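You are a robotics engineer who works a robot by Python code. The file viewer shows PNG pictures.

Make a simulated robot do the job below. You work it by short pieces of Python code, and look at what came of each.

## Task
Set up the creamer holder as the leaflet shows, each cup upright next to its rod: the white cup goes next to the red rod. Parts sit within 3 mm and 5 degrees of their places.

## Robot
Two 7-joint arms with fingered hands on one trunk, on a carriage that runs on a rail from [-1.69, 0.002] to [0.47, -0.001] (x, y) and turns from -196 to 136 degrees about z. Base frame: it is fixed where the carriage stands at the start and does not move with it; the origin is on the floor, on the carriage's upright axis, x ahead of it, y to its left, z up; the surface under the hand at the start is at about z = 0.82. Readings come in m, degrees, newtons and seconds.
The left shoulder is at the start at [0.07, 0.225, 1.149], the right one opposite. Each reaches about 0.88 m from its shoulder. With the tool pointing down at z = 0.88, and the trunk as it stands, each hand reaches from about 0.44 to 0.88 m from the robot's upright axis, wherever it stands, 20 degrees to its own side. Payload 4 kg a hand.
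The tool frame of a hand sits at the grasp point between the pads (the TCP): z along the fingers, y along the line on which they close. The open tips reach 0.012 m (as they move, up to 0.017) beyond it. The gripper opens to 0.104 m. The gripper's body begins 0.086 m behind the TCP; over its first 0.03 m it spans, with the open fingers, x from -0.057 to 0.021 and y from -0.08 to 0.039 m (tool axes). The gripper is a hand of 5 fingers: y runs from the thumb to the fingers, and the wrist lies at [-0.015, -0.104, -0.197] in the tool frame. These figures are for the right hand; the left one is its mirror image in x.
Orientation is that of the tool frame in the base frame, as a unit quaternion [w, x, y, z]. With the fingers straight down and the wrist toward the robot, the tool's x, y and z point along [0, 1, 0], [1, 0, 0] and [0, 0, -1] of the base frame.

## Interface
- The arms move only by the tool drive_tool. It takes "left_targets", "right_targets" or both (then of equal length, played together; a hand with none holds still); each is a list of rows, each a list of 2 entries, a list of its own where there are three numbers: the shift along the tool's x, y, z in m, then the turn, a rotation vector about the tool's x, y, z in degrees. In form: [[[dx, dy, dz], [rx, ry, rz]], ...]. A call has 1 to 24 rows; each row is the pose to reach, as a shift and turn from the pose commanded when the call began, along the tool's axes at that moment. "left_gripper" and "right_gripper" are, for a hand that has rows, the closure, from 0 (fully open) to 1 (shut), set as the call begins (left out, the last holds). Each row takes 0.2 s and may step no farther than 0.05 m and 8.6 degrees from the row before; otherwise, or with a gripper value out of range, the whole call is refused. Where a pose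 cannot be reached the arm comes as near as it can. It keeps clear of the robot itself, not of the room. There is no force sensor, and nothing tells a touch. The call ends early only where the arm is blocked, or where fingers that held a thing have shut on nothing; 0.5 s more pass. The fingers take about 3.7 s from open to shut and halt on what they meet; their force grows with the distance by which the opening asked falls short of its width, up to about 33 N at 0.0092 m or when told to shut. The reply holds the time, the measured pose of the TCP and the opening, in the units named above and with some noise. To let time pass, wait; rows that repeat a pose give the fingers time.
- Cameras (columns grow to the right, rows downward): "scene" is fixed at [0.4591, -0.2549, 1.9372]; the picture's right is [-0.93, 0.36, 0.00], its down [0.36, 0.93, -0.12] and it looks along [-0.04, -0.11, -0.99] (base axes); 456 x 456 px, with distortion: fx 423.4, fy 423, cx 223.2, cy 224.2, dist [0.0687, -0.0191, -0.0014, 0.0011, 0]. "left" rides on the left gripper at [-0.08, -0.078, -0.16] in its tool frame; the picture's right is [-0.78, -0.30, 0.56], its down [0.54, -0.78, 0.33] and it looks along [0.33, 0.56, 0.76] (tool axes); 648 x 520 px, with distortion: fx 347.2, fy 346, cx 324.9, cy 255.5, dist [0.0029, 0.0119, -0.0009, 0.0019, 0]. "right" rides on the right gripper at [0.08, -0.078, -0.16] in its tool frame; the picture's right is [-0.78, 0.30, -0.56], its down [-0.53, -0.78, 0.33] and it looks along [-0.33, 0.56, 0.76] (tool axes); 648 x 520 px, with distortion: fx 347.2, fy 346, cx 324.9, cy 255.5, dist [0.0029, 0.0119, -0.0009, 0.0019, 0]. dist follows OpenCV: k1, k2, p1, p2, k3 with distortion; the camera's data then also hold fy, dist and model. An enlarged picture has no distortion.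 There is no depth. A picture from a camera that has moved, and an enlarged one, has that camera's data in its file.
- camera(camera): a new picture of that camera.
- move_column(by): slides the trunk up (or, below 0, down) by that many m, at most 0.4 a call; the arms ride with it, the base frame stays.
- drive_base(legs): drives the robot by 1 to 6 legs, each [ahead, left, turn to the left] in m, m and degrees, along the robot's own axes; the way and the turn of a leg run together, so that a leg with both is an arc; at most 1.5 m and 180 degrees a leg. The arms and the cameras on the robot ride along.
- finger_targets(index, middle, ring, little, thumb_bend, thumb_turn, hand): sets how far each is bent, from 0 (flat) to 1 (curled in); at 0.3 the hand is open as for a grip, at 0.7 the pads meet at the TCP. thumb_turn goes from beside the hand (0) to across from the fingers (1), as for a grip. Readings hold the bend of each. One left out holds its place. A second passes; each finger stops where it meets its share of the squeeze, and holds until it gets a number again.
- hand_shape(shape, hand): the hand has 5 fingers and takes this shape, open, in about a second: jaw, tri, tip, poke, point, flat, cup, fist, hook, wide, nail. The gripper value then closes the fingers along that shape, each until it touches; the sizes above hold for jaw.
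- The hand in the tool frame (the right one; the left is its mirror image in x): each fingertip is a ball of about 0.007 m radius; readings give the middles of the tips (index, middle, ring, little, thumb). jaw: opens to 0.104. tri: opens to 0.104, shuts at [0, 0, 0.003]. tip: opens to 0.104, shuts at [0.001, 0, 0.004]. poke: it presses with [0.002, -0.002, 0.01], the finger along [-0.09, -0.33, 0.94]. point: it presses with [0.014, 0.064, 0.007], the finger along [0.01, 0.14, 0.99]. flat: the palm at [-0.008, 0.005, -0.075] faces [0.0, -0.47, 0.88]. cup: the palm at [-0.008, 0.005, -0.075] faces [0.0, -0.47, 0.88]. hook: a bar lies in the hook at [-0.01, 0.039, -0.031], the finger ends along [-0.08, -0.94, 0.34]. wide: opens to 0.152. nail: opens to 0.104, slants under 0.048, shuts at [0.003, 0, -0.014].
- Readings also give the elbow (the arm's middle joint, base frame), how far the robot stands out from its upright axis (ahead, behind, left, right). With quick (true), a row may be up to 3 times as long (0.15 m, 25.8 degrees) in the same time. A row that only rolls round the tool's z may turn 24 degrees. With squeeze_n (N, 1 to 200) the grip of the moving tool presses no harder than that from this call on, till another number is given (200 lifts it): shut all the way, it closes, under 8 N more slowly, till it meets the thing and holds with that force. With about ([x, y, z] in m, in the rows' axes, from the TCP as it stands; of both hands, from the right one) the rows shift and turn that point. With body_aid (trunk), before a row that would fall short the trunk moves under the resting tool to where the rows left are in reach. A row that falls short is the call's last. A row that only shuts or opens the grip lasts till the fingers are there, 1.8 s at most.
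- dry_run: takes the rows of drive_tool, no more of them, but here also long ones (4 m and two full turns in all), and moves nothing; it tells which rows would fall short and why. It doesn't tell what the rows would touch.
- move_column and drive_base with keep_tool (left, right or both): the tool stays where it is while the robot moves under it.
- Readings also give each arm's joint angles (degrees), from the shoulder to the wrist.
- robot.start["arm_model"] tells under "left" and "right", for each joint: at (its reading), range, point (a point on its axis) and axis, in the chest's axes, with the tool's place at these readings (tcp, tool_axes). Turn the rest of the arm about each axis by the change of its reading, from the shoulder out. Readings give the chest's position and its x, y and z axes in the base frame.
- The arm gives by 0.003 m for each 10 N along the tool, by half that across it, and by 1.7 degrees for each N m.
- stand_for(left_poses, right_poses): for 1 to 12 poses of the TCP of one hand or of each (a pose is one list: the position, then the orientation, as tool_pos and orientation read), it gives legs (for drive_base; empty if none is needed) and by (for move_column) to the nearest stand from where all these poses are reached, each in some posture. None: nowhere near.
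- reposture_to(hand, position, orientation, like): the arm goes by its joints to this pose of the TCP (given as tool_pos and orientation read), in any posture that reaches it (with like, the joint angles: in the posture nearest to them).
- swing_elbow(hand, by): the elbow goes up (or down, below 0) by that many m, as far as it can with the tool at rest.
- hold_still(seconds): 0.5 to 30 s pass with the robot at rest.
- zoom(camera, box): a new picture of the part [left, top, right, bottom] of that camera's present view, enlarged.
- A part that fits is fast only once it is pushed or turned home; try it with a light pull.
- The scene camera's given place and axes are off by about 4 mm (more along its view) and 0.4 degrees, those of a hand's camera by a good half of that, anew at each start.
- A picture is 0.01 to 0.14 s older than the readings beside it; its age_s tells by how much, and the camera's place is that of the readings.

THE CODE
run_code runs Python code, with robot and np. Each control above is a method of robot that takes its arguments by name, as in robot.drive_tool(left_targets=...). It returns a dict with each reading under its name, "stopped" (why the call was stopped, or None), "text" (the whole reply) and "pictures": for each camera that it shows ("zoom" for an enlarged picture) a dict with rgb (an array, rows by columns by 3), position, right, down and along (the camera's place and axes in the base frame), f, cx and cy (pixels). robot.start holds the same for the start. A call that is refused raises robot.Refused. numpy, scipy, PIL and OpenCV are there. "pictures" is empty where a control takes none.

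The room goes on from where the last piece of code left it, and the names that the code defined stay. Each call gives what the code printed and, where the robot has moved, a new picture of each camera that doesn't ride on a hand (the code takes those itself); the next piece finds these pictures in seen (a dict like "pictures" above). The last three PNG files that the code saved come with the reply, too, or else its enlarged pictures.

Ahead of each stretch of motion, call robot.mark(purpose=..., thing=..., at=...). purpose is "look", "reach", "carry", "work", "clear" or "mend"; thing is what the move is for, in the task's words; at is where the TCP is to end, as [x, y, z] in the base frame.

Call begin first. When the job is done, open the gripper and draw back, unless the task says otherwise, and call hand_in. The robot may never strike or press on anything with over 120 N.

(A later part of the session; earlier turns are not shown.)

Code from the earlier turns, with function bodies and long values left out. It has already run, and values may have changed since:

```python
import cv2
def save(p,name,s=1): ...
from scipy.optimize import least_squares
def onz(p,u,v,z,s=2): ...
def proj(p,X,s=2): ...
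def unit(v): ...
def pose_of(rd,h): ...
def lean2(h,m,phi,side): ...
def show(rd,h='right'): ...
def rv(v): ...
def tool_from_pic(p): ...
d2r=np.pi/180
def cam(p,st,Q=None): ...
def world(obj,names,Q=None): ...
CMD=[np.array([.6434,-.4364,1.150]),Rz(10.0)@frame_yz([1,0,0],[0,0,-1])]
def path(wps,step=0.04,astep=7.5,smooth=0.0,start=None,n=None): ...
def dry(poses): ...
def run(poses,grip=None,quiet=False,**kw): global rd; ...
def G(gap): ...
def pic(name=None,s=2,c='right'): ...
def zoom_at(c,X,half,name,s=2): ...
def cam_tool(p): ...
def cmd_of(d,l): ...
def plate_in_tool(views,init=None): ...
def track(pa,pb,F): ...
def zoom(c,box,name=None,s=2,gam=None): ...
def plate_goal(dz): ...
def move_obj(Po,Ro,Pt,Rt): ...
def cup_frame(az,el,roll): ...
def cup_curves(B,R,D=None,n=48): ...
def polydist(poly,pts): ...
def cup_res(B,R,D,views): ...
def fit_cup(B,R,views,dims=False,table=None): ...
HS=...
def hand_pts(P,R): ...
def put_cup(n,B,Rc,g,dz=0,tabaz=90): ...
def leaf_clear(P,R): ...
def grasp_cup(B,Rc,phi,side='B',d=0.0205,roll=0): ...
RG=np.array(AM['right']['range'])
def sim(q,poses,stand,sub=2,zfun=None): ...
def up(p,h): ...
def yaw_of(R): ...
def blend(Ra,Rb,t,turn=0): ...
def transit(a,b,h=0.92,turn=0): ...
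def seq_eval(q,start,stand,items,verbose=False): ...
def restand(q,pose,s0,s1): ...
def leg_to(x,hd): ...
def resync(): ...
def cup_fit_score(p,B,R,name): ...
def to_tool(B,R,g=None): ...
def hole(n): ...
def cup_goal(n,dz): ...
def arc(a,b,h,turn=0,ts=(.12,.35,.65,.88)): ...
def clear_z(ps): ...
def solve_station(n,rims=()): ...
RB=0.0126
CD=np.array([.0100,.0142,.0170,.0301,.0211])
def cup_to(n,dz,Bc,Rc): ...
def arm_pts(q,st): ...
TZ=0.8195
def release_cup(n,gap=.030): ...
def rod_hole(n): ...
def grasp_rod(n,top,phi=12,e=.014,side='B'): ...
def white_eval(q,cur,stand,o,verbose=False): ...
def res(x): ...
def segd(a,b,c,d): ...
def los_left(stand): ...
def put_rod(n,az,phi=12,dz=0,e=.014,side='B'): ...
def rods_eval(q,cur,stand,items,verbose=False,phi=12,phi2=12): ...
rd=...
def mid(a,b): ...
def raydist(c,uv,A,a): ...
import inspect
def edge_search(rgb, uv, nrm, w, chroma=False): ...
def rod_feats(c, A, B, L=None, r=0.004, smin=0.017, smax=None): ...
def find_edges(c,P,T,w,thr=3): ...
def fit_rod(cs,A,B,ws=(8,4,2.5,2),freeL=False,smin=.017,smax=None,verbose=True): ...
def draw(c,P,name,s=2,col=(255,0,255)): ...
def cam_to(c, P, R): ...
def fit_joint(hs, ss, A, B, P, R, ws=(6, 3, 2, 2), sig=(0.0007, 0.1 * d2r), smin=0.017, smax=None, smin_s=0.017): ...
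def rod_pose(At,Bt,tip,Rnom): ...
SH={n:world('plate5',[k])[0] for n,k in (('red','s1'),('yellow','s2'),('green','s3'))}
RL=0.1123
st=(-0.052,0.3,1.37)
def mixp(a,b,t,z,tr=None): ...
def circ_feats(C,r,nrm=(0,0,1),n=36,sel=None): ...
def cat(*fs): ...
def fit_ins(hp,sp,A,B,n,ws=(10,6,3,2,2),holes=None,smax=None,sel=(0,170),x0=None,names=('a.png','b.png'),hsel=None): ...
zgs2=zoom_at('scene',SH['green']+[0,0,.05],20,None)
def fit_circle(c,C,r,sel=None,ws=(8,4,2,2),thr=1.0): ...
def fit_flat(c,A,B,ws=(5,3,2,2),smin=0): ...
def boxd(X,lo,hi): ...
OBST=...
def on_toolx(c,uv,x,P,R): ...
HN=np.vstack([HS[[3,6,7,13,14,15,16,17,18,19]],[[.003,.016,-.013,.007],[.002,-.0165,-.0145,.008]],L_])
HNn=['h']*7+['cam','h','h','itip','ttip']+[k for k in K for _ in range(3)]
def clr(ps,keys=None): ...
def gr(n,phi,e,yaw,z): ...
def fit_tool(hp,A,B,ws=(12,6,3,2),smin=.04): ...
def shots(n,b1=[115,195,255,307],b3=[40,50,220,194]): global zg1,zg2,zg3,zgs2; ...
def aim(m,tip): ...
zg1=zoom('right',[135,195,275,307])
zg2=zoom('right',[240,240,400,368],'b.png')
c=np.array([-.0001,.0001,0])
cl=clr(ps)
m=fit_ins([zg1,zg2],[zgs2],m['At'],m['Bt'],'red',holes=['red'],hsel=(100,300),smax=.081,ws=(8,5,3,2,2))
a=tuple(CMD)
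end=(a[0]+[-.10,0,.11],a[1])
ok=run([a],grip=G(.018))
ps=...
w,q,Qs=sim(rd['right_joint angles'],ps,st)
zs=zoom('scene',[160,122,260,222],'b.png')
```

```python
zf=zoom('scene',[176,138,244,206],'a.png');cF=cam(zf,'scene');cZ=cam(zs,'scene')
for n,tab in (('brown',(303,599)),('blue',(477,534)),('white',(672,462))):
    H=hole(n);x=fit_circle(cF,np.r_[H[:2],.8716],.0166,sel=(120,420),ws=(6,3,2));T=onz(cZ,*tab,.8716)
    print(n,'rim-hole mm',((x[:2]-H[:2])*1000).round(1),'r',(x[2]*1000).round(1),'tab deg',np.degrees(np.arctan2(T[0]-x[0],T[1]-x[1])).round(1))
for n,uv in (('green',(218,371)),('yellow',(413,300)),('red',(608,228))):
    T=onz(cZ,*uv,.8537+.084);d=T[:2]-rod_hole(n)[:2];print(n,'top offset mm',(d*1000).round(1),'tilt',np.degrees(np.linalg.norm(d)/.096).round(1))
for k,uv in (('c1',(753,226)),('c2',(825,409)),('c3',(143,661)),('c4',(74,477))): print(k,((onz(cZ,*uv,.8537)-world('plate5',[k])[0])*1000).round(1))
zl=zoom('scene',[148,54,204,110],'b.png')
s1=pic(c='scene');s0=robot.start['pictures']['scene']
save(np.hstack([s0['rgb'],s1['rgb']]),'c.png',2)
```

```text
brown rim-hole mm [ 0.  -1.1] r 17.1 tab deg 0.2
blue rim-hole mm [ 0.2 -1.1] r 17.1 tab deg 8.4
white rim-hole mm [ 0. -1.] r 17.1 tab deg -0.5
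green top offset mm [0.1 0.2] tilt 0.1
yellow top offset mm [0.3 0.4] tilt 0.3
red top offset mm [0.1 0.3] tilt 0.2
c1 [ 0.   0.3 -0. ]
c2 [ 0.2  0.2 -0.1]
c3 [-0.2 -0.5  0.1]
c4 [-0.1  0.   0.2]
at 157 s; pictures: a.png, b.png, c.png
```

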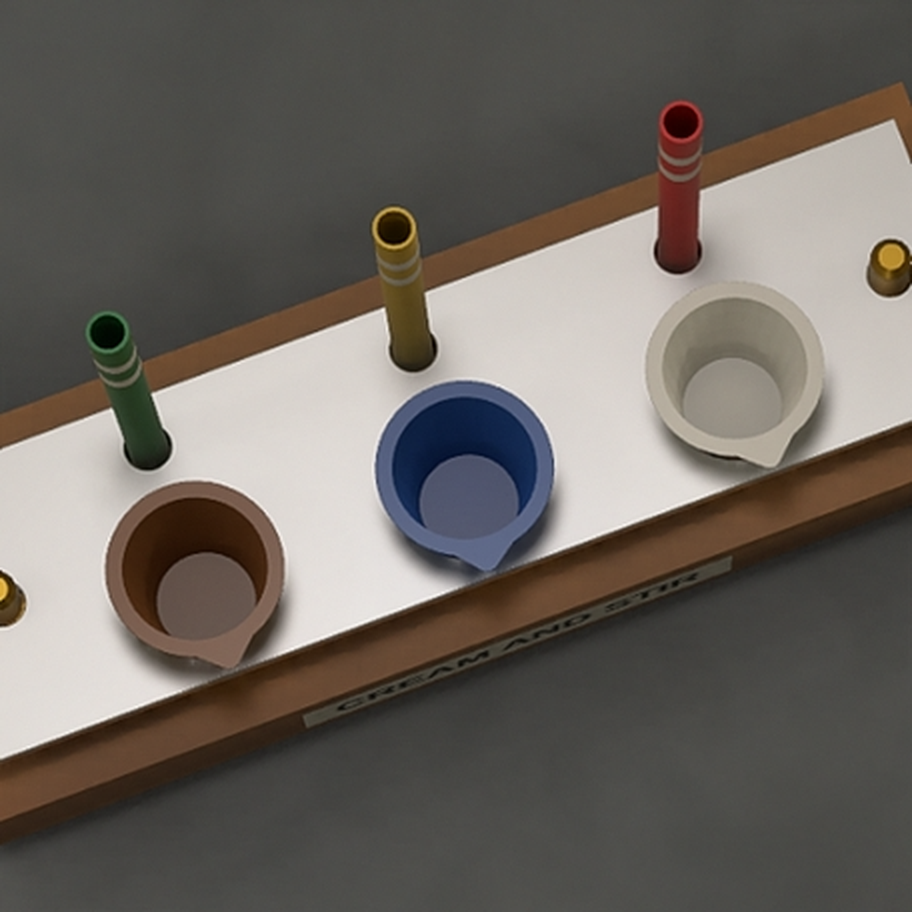

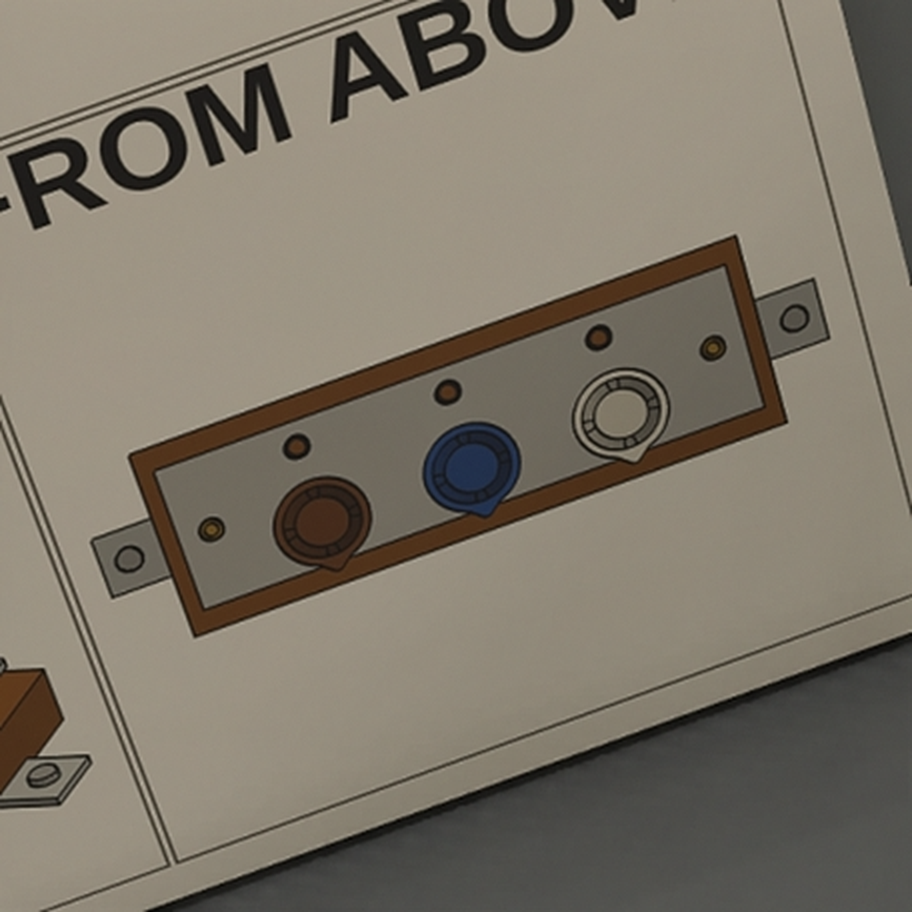

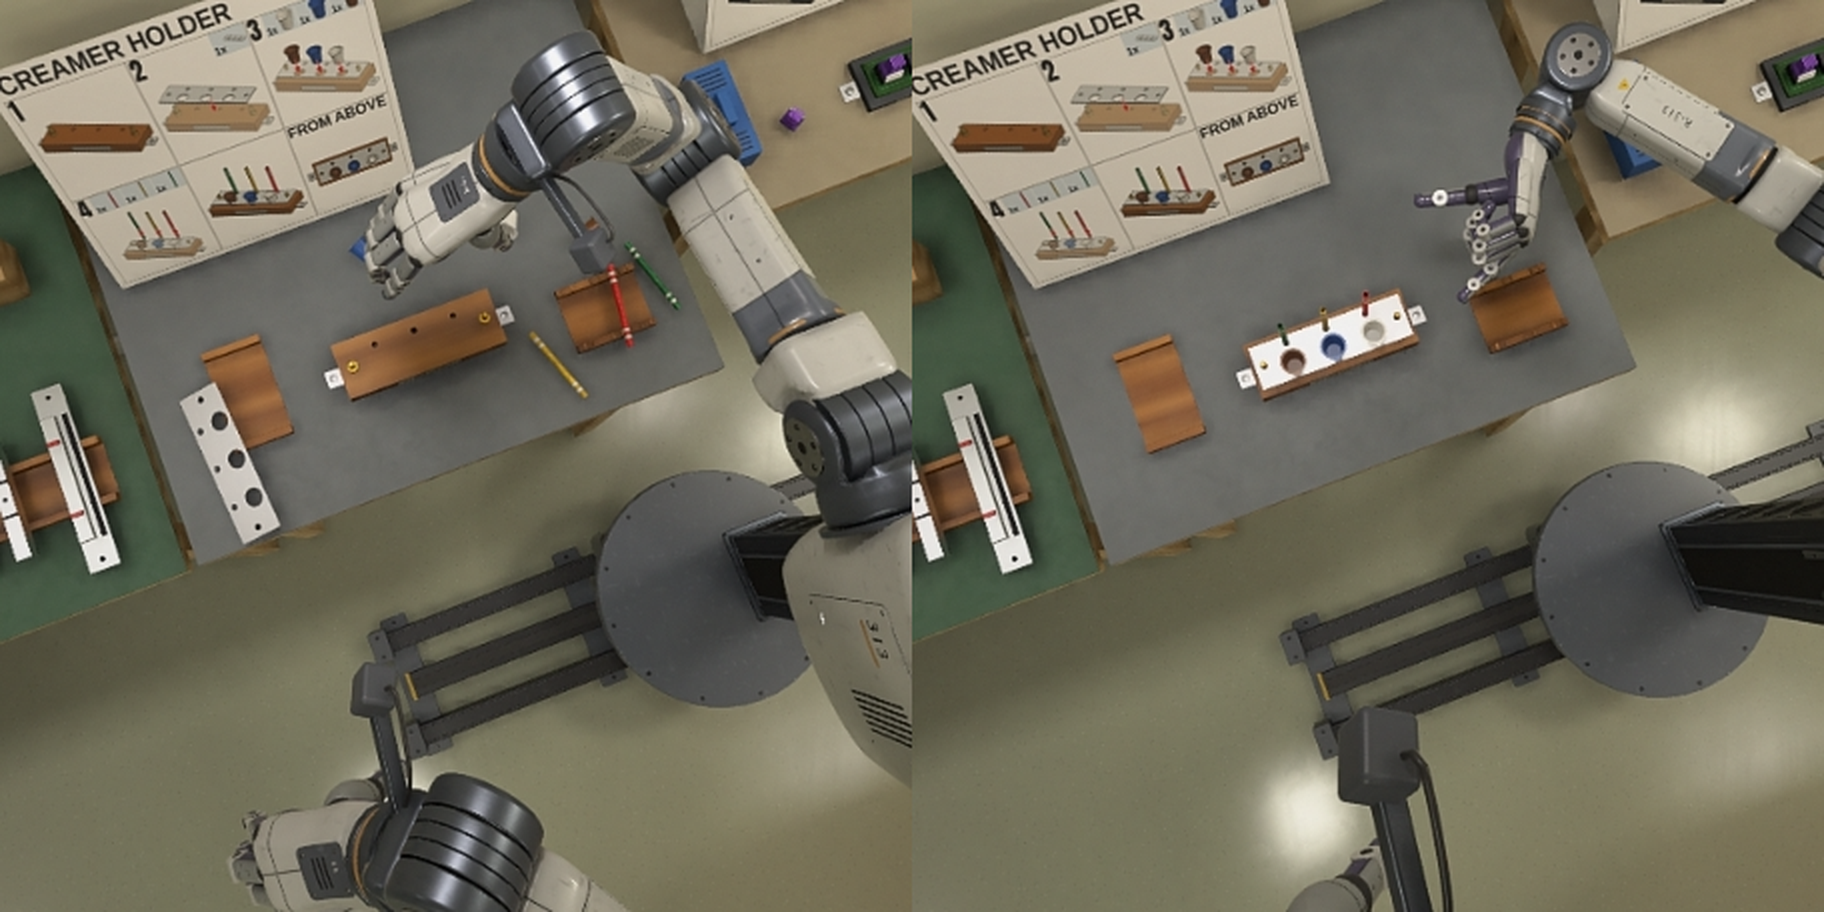

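```python
def tab_angle(n,name=None):
    H=hole(n);z=zoom_at('scene',np.r_[H[:2],.8716],14,name);c=cam(z,'scene')
    x=fit_circle(c,np.r_[H[0],H[1]-.001,.8716],.0171,sel=(120,420),ws=(8,4,3))
    # rectified top view, 20 px/mm
    g_=np.arange(-.025,.025,.00005);X,Y=np.meshgrid(-g_,g_);uv=proj(c,np.c_[x[0]+X.ravel(),x[1]+Y.ravel(),np.full(X.size,.8716)],1)
    im=cv2.remap(np.ascontiguousarray(z['rgb']).astype(np.uint8),uv[:,0].reshape(X.shape).astype(np.float32),uv[:,1].reshape(X.shape).astype(np.float32),cv2.INTER_CUBIC)
    for d in (-10,-5,0,5,10): cv2.line(im,(int(500-440*np.sin(d*d2r)),int(500+440*np.cos(d*d2r))),(int(500-495*np.sin(d*d2r)),int(500+495*np.cos(d*d2r))),(0,255,0),1,cv2.LINE_AA)
    print(n,x*1000);return im,x
ims=[tab_angle(n)[0][700:,300:700] for n in ('brown','blue','white')];save(np.hstack(ims),'a.png',1.4)
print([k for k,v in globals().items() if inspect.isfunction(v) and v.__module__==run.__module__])
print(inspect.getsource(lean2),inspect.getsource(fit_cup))
```

```text
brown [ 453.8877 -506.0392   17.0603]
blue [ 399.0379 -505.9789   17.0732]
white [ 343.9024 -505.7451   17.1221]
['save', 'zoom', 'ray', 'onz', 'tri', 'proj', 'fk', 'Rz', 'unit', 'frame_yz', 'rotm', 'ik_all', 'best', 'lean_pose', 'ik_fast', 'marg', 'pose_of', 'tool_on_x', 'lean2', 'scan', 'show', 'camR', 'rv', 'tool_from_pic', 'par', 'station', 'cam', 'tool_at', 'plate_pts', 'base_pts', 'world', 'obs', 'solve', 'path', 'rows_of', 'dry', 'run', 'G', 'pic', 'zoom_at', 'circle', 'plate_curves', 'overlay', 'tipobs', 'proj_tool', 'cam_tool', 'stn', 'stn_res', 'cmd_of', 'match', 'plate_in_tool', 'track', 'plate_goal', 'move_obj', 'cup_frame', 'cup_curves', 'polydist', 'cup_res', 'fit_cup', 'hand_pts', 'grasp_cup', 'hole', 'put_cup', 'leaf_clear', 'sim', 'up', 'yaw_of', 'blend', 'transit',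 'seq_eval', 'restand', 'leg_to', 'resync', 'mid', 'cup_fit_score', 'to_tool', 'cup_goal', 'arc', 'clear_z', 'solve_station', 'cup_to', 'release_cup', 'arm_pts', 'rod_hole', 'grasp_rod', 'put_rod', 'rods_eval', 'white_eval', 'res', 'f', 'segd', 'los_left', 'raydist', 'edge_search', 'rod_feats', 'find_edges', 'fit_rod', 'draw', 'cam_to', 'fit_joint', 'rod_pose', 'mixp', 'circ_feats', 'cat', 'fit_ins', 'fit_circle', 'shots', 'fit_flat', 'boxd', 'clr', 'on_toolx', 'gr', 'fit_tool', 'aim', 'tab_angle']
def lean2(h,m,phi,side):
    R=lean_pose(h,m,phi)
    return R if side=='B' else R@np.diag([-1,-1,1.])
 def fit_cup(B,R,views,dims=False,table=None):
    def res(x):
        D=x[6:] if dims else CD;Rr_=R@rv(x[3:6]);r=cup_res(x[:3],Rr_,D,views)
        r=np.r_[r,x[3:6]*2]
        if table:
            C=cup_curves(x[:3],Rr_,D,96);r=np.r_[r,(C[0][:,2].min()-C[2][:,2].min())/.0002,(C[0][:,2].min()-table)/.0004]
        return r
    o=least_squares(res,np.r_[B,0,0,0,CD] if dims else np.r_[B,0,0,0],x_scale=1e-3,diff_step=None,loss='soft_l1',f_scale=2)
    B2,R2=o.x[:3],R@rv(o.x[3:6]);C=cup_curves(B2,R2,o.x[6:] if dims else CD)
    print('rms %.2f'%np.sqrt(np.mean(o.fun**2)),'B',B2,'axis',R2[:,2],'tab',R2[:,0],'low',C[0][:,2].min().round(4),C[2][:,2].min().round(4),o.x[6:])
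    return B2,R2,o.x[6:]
at 157 s; pictures: a.png
```

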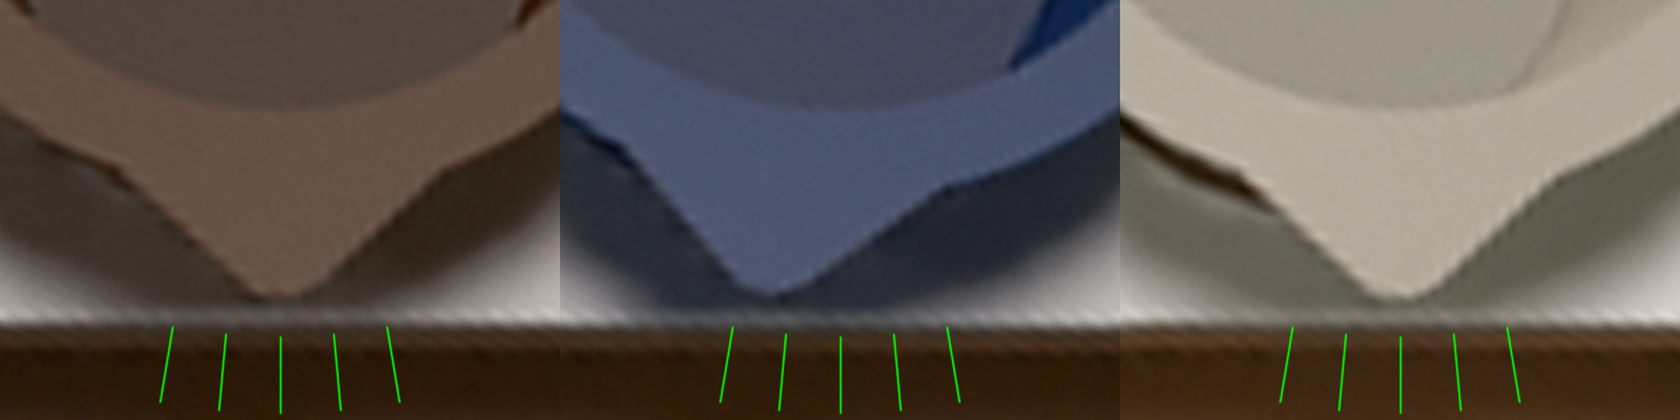

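```python
print(CD,RG,RB)
show(rd,'left')
```

```text
[0.01   0.0142 0.017  0.0301 0.0211] [[ -66.  170.]
 [ -23.  147.]
 [-147.  147.]
 [   2.  144.]
 [-164.  164.]
 [-115.  115.]
 [-172.  172.]] 0.0126
t 156.8 stopped None
  tool_pos [0.564, -0.1034, 1.4641]
  orientation [0.0, 0.704, 0.71, 0.0]
  finger_gap 0.1037
  bend [0.3, 0.3, 0.3, 0.3, 0.3, 0.97]
  fingertips [[-0.0058, 0.0574, 0.0032], [0.0113, 0.0583, 0.0036], [0.0284, 0.0606, -0.0003], [0.0432, 0.0573, -0.0188], [-0.0003, -0.0581, 0.0033]]
  joint angles [119.6, -7.5, -81.8, 49.2, -101.6, 92.1, -124.0]
  elbow [0.3062, 0.1632, 1.5354]
  base [-0.0557, 0.0006, 0.3] chest [-0.0535, 0.0006, 1.3699]
at 157 s; pictures: none, as the robot has not moved
```

```python
keep=[i for i,n in enumerate(HNn) if n in ('h','cam','lPIP','rPIP','mPIP','lDIP','rDIP','mDIP')]
HT=np.vstack([HS[[0,4,1,2,5]],(HS[1]+HS[2])/2,(HS[2]+HS[3])/2,(HS[5]+HS[6])/2,(HS[12]+HS[13])/2,HN[keep]]);HTn=['itip','ttip','iDIP','iPIP','tIP','imid','iprox','tprox','lprox']+[HNn[i] for i in keep]
CB=np.array([.39904,-.50598,.8716]);CUPS={'brown':np.array([.45389,-.50604]),'white':np.array([.3439,-.50575]),'blue':CB[:2]}
def cyld(X,c,r,top): return np.hypot(np.maximum(np.linalg.norm(X[:,:2]-c[:2],axis=1)-r,0),np.maximum(X[:,2]-top,0))
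def clr2(ps,blue=False):
    best_=(1,)
    for i,(P,R) in enumerate(ps):
        X=P+HT[:,:3]@R.T;D={n:cyld(X,SH[n],.004,.938) for n in SH};D.update({n:cyld(X,c,.0171,.8716) for n,c in CUPS.items() if blue or n!='blue'})
        D['plate']=boxd(X,*OBST['plate']);D['table']=X[:,2]-TZ
        for k,d in D.items():
            d=d-HT[:,3];j=d.argmin()
            if d[j]<best_[0]: best_=(round(float(d[j]),4),k,HTn[j],i)
    return best_
TP=np.array([.0005,0,.0035])
def gcup(az,phi,dz=0):
    m_=[np.cos((az+90)*d2r),np.sin((az+90)*d2r)];R=lean2('right',m_,phi,'A');assert R[:,1]@[np.cos(az*d2r),np.sin(az*d2r),0]>.99
    return CB+[0,0,dz]-R@TP,R
a=tuple(CMD)
def to_cup(g):
    f_=unit(-g[1][:,2]*[1,1,0]);h1=(g[0]+f_*.012+[0,0,.02],g[1]);h2=(g[0]+f_*.025+[0,0,.075],g[1])
    return path([mixp(a,h2,.5,1.01,.6),mixp(a,h2,.9,.985,1),h2,h1],step=.035,astep=7.5,smooth=.6)
for az in (-25,-35,-45,-55):
    for phi in (25,35,45,55):
        g=gcup(az,phi);g2=gcup(az+7,phi);ps=to_cup(g);w,q,Qs=sim(rd['right_joint angles'],ps+[g,g2],st)
        print(az,phi,len(ps),'clr',clr2([g,g2]),'path',clr2(ps,True),'marg',round(w),q.round())
```

```text
-25 25 21 clr (-0.0053, 'yellow', 'lPIP', 0) path (0.014, 'brown', 'itip', 20) marg -1 [   3.  -14.   49.  123. -164.   62.  116.]
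-25 35 21 clr (0.0033, 'brown', 'iDIP', 1) path (0.014, 'brown', 'itip', 20) marg -1 [   2.  -19.   51.  124. -164.   53.   99.]
-25 45 20 clr (0.0014, 'brown', 'iDIP', 1) path (0.014, 'brown', 'itip', 19) marg -1 [   1.  -22.   52.  124. -164.   45.   88.]
-25 55 20 clr (-0.0007, 'brown', 'iDIP', 1) path (0.014, 'brown', 'itip', 19) marg -1 [   2.  -23.   52.  122. -164.   37.   79.]
-35 25 22 clr (-0.0051, 'yellow', 'lPIP', 1) path (0.0133, 'yellow', 'rPIP', 21) marg -1 [   7.  -19.   53.  124. -164.   57.  111.]
-35 35 22 clr (0.0039, 'brown', 'iDIP', 1) path (0.0144, 'brown', 'itip', 21) marg -1 [   3.  -21.   53.  124. -164.   49.   97.]
-35 45 22 clr (0.0018, 'brown', 'iDIP', 1) path (0.0144, 'brown', 'itip', 21) marg -1 [   7.  -23.   56.  124. -164.   42.   85.]
-35 55 22 clr (-0.0005, 'brown', 'iDIP', 1) path (0.0145, 'brown', 'itip', 21) marg -1 [   8.  -23.   58.  122. -164.   34.   74.]
-45 25 23 clr (-0.0025, 'yellow', 'lPIP', 1) path (0.0096, 'yellow', 'rPIP', 22) marg -1 [  10.  -23.   58.  124. -164.   52.  105.]
-45 35 23 clr (0.0042, 'yellow', 'lPIP', 0) path (0.0133, 'green', 'imid', 22) marg -1 [   3.  -23.   55.  124. -164.   45.   95.]
-45 45 23 clr (0.0036, 'brown', 'iDIP', 1) path (0.0148, 'green', 'iDIP', 22) marg -1 [   7.  -23.   57.  124. -164.   39.   84.]
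-45 55 23 clr (0.0012, 'brown', 'iDIP', 1) path (0.0152, 'green', 'iDIP', 22) marg -1 [   9.  -23.   59.  123. -164.   32.   73.]
-55 25 25 clr (-0.0051, 'yellow', 'rPIP', 0) path (0.0027, 'green', 'iPIP', 24) marg -1 [   3.  -22.   55.  124. -164.   46.  105.]
-55 35 24 clr (0.0012, 'green', 'iPIP', 0) path (0.0057, 'green', 'iPIP', 23) marg -1 [   3.  -23.   55.  124. -164.   41.   95.]
-55 45 24 clr (0.0021, 'green', 'iPIP', 0) path (0.0068, 'green', 'imid', 23) marg -1 [   7.  -23.   58.  123. -164.   36.   84.]
-55 55 24 clr (0.0037, 'green', 'iPIP', 0) path (0.0078, 'green', 'imid', 23) marg -1 [  -4.  -23.   51.  123. -161.   31.   79.]
at 157 s; pictures: none, as the robot has not moved
```

```python
for az in (15,25,32,40,48):
    for phi in (25,35,45,55):
        g=gcup(az,phi);g2=gcup(az+7,phi);ps=to_cup(g);w,q,Qs=sim(rd['right_joint angles'],ps+[g,g2],st)
        print(az,phi,len(ps),'clr',clr2([g,g2]),'path',clr2(ps,True),'marg',round(w),q.round())
```

```text
15 25 16 clr (0.0026, 'yellow', 'lDIP', 1) path (0.0143, 'white', 'ttip', 15) marg 8 [ -11.   22.   24.   95. -144.   51.  126.]
15 35 16 clr (0.0041, 'white', 'ttip', 0) path (0.0143, 'white', 'ttip', 15) marg -1 [  -8.    5.   32.  112. -164.   59.  124.]
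15 45 15 clr (0.004, 'white', 'ttip', 0) path (0.0143, 'white', 'ttip', 14) marg -1 [   1.  -14.   45.  119. -164.   57.   96.]
15 55 15 clr (0.0029, 'white', 'tIP', 1) path (0.0143, 'white', 'ttip', 14) marg -1 [   4.  -23.   51.  117. -164.   45.   79.]
25 25 15 clr (0.0027, 'yellow', 'lDIP', 0) path (0.0141, 'white', 'ttip', 14) marg 20 [ -10.   22.   28.   92. -133.   55.  108.]
25 35 15 clr (0.0071, 'white', 'ttip', 0) path (0.0141, 'white', 'ttip', 14) marg 11 [ -10.   14.   32.   96. -140.   49.   99.]
25 45 14 clr (0.006, 'white', 'tIP', 1) path (0.0141, 'white', 'ttip', 13) marg 7 [  -8.    3.   38.   97. -141.   44.   82.]
25 55 14 clr (0.0029, 'white', 'tIP', 1) path (0.014, 'white', 'ttip', 13) marg 9 [ -10.   -0.   37.   96. -136.   32.   70.]
32 25 15 clr (0.0034, 'yellow', 'lDIP', 0) path (0.0144, 'white', 'ttip', 14) marg 24 [ -11.   26.   26.   90. -125.   56.  101.]
32 35 14 clr (0.0082, 'red', 'tprox', 1) path (0.0144, 'white', 'ttip', 13) marg 21 [ -12.   18.   30.   93. -130.   50.   92.]
32 45 13 clr (0.006, 'white', 'tIP', 0) path (0.0143, 'white', 'ttip', 12) marg 17 [ -13.   11.   33.   95. -131.   43.   80.]
32 55 13 clr (0.0029, 'white', 'tIP', 1) path (0.0143, 'white', 'ttip', 12) marg 17 [ -13.    6.   35.   94. -125.   34.   63.]
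40 25 14 clr (0.0003, 'red', 'h', 1) path (0.0103, 'red', 'tIP', 13) marg 24 [ -11.   30.   24.   87. -116.   57.   92.]
40 35 13 clr (0.0034, 'red', 'tprox', 1) path (0.0118, 'red', 'tIP', 12) marg 24 [ -13.   23.   28.   91. -120.   52.   83.]
40 45 12 clr (0.0047, 'red', 'tprox', 1) path (0.0134, 'red', 'tIP', 11) marg 24 [ -14.   16.   32.   92. -119.   45.   70.]
40 55 12 clr (0.0029, 'white', 'tIP', 0) path (0.015, 'red', 'tIP', 11) marg 24 [ -15.   10.   34.   92. -113.   39.   53.]
48 25 13 clr (-0.0034, 'red', 'h', 1) path (0.0045, 'red', 'tprox', 12) marg 24 [ -10.   34.   23.   83. -109.   60.   83.]
48 35 12 clr (-0.0029, 'red', 'h', 1) path (0.0067, 'red', 'tIP', 11) marg 24 [ -13.   27.   27.   87. -111.   55.   74.]
48 45 12 clr (-0.0002, 'red', 'tprox', 1) path (0.0075, 'red', 'tIP', 11) marg 24 [ -14.   20.   31.   89. -110.   50.   61.]
48 55 11 clr (0.0003, 'red', 'tprox', 1) path (0.0085, 'red', 'tIP', 10) marg 24 [ -14.   14.   35.   88. -104.   46.   44.]
at 157 s; pictures: none, as the robot has not moved
```

```python
BIAS=np.array([0,.0008,-.0006])
g=gcup(30,38,-.0007);g=(g[0]-BIAS,g[1]);ps=to_cup(g);print(len(ps),clr2(ps,True));d=dry(ps+[g,gcup(38,38)])
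if 'every row is in reach' in d['text']:
    robot.mark(purpose='reach',thing='blue cup',at=[float(v) for v in g[0]])
    r_=robot.hand_shape(shape='tip',hand='right');print(r_['right_fingertips'],r_['right_tool_pos'],CMD[0])
    run(ps,grip=G(.041))
    p=pic('a.png');zs=zoom('scene',[172,130,248,206],'b.png')
```

```text
14 (0.0142, 'white', 'ttip', 13)
every row is in reach
right fingertips at the last pose, as now bent (base frame): [[0.444, -0.47, 0.873], [0.381, -0.49, 0.917], [0.384, -0.498, 0.933], [0.386, -0.502, 0.946], [0.351, -0.543, 0.873]]
[[0.0, 0.0582, 0.0019], [-0.0091, -0.0046, -0.047], [-0.0248, -0.0068, -0.0549], [-0.0369, -0.0075, -0.062], [0.0002, -0.06, 0.0019]] [0.2536, -0.5328, 1.0139] [ 0.253  -0.5334  1.0135]
t 161.0 rows 14 stopped None pos [ 0.3928 -0.4933  0.8961] err mm [0.6 1.6 1.5] deg [ 0.09 -0.18  0.16] gap 0.0407
  q [-13.9, 13.5, 29.5, 101.8, -144.8, 46.9, 106.1] elbow [-0.043, -0.3145, 1.0476] chest [-0.0534, 0.0006, 1.3702] 
  tips [[0.0003, 0.0268, 0.005], [-0.0091, -0.0046, -0.047], [-0.0248, -0.0068, -0.0549], [-0.0361, -0.0081, -0.0628], [0.0002, -0.0287, 0.0028]]
at 161 s; pictures: scene, a.png, b.png
```

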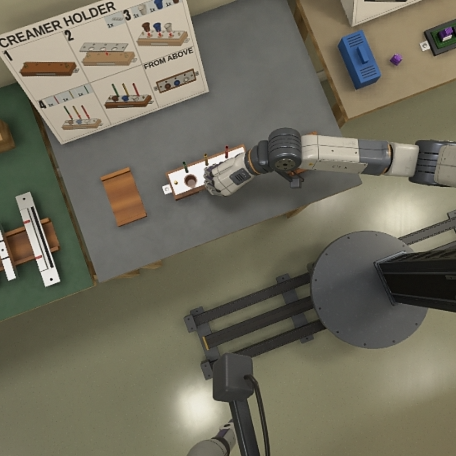

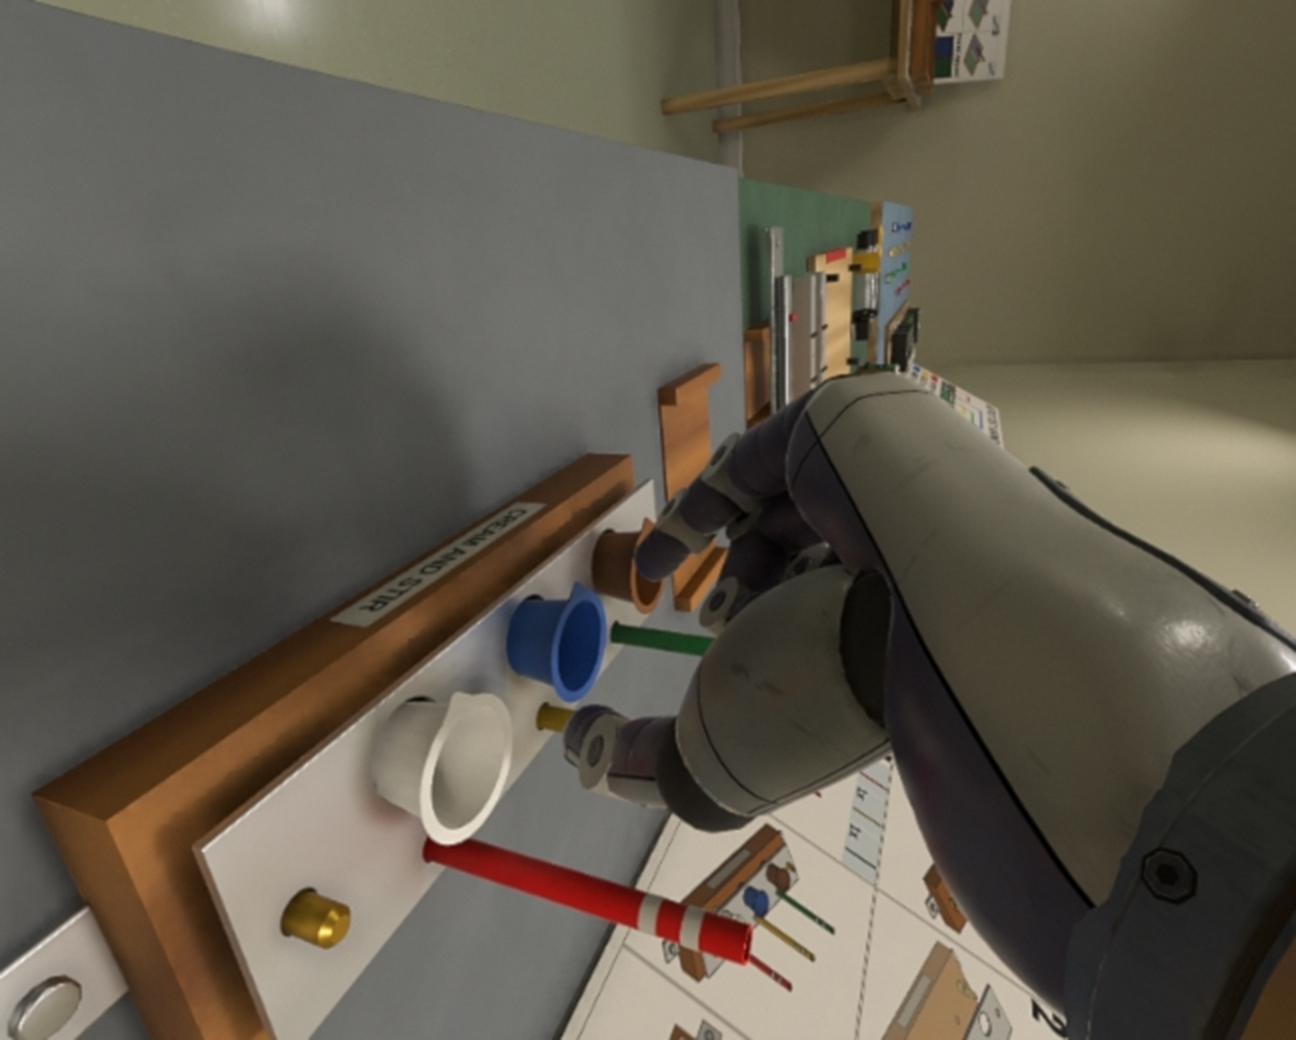

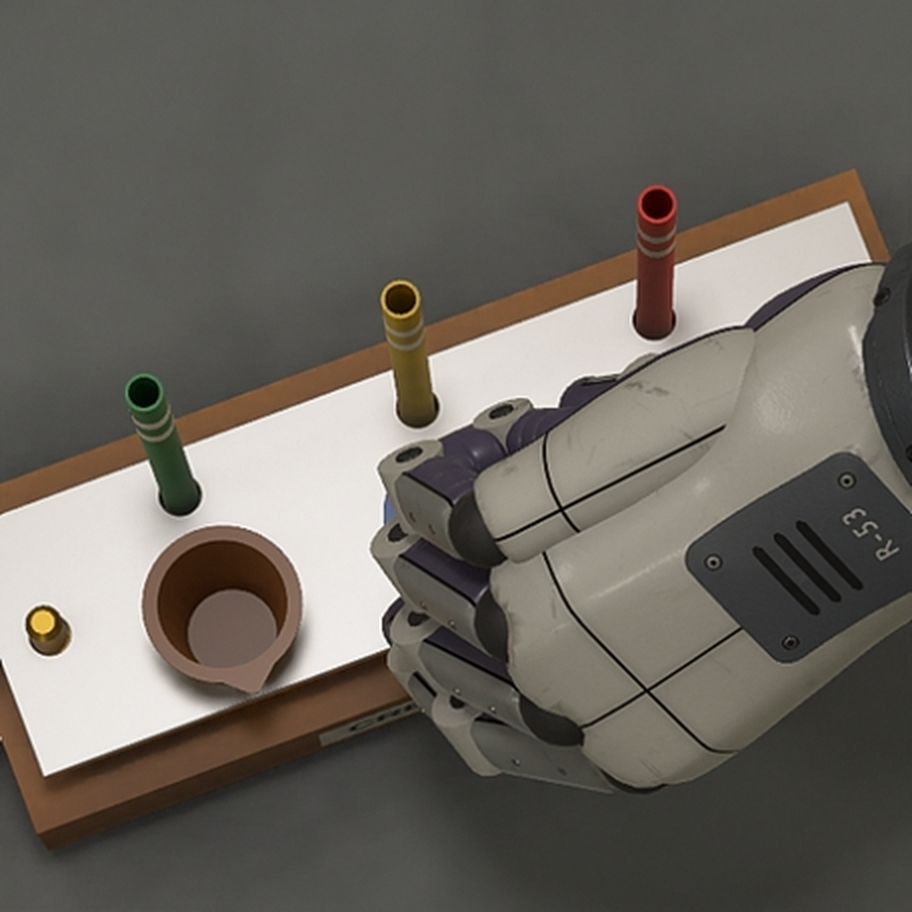

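```python
RR=(np.array([.3441,-.5360,.9377]),np.array([.3440,-.5362,.9377-RL]))
def fit_tool2(hp,ws=(10,6,3,2),blue=True,name='a.png'):
    P,R=tool_from_pic(hp[0]);P=(P+pose_of(rd,'right')[0]+CMD[0]+BIAS)/3;hs=[cam_tool(p) for p in hp];x=np.zeros(6)
    Cs=world('plate5',['c1','c2','c3'])
    def line(A,B,n=20): t=np.linspace(.05,.95,n)[:,None];return A*(1-t)+B*t,np.tile(unit(B-A),(n,1))
    def feats(x):
        F=[]
        for c in hs:
            c=cam_to(c,P+x[:3],rv(x[3:])@R)
            F.append((c,)+cat(rod_feats(c,*RR,r=.00386,smin=0,smax=.08),*[circ_feats(np.r_[CUPS[k],.8714],.0171) for k in (('white','blue') if blue else ('white',))],line(Cs[0],Cs[1])))
        return F
    for w in ws:
        E=[find_edges(*f,w) for f in feats(x)]
        def res(x):
            r=np.concatenate([(((proj(f[0],f[1],1)-uv)*nn).sum(1))[ok] for f,(uv,nn,ok) in zip(feats(x),E)]);k=.8 if w<5 else 3;r=np.sign(r)*k*np.sqrt(np.log1p((r/k)**2))
            return np.r_[r,x[:3]/.0006,x[3:]/(.1*d2r)]
        x=least_squares(res,x,x_scale=1e-3).x
    print('off',x[:3]*1000,np.degrees(x[3:]),'tool-cmd',(P+x[:3]-CMD[0])*1000);F=feats(x);draw(F[0][0],F[0][1],name);return P+x[:3],rv(x[3:])@R
z1=zoom('right',[90,250,390,491]);Pw,Rw=fit_tool2([z1])
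tips=np.array(rd['right_fingertips']);print(tips[[0,4]]@Rw.T+Pw-CB, Pw+Rw@TP-CB)
z2=zoom('right',[240,255,400,383]);ct=cam_tool(z2)
def ball(c,X,r):
    v=unit(X-c['position']);return circ_feats(X,r,v,n=40)[0]
draw(ct,np.vstack([ball(ct,tips[0],.007),ball(ct,tips[4],.008)]),'b.png')
```

```text
off [-0.0278 -0.2018 -0.1047] [-0.0705  0.1373  0.0044] tool-cmd [-0.2783  0.8911 -0.1618]
[[ 0.0174  0.0231  0.0187]
 [-0.0312 -0.0038  0.0205]] [-0.0063  0.0105  0.0197]
at 161 s; pictures: a.png, b.png
```

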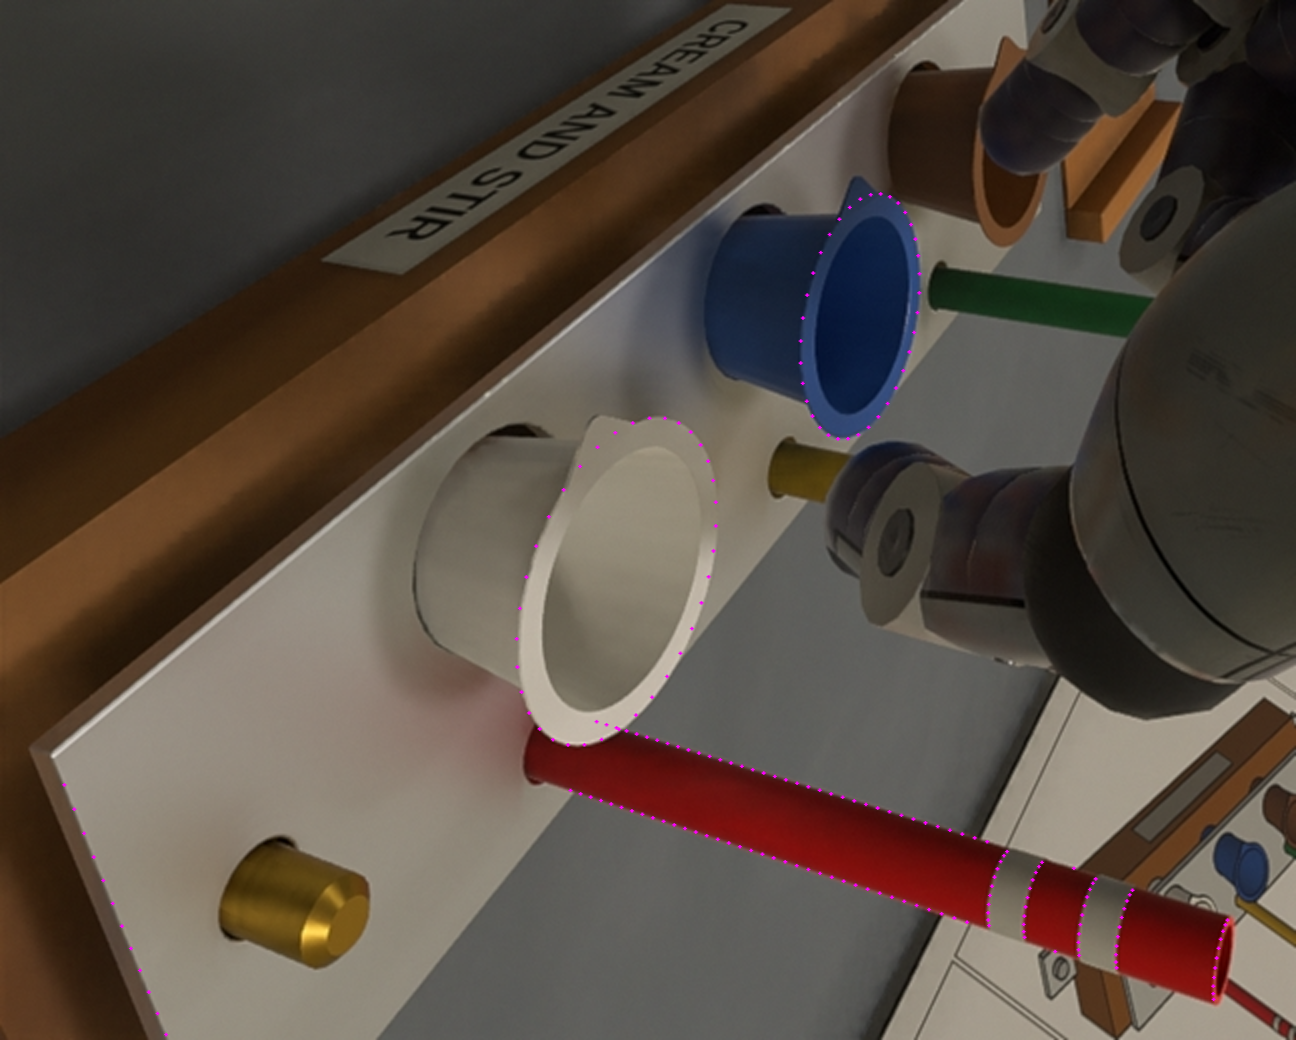

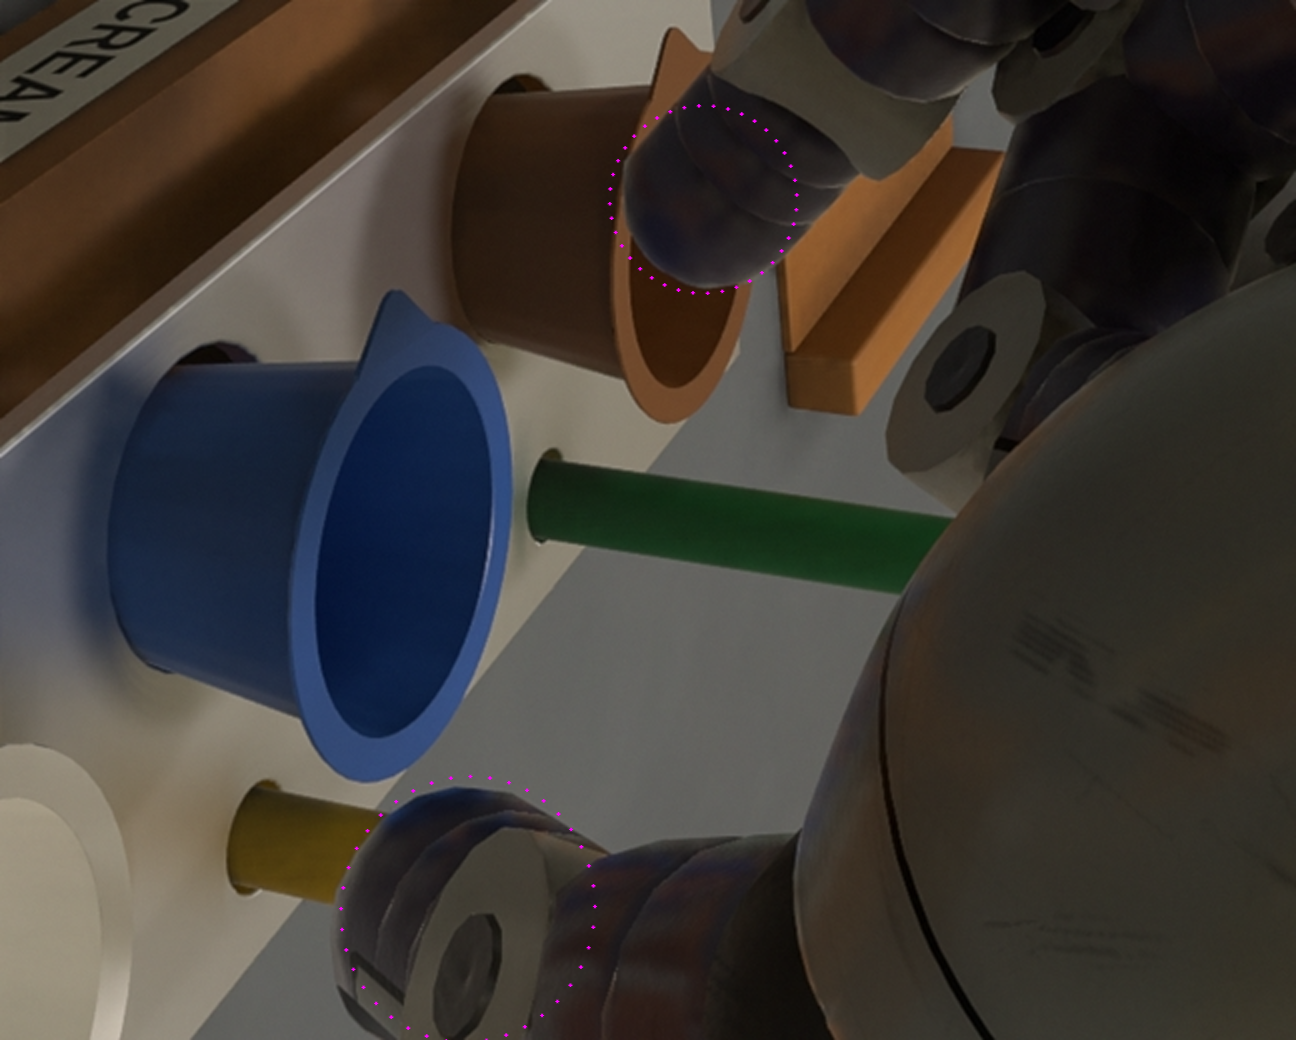

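```python
TP=np.array([.0003,-.0003,.0036]);a=tuple(CMD);dP=CB+[0,0,-.0007]-(Pw+Rw@TP);print(dP)
run([(a[0]+dP*k,a[1]) for k in (.3,.65,.9,1)])
z1=zoom('right',[130,240,430,481]);Pw,Rw=fit_tool2([z1]);print('cup in tool',Rw.T@(CB-Pw),'pinch-cup',Pw+Rw@TP-CB)
z2=zoom('right',[240,255,400,383],'b.png');zs=zoom('scene',[172,130,248,206],'c.png')
```

```text
[ 0.0064 -0.0101 -0.0205]
t 162.2 rows 4 stopped None pos [ 0.3978 -0.5048  0.8734] err mm [-0.8  0.2 -0.7] deg [ 0.09 -0.18  0.16] gap 0.0407
  q [-12.4, 14.5, 28.9, 96.3, -142.7, 43.7, 103.3] elbow [-0.0328, -0.3182, 1.0478] chest [-0.0533, 0.0005, 1.3702] 
  tips [[0.0003, 0.0268, 0.005], [-0.0091, -0.0046, -0.047], [-0.0248, -0.0068, -0.0549], [-0.0361, -0.0081, -0.0628], [0.0002, -0.0287, 0.0028]]
off [-0.1496  0.1003  0.53  ] [-0.0583  0.1008 -0.0077] tool-cmd [-0.5927  0.8443 -0.1458]
cup in tool [-0.0002 -0.      0.0031] pinch-cup [-0.0003 -0.     -0.0007]
at 162 s; pictures: scene, a.png, b.png, c.png
```

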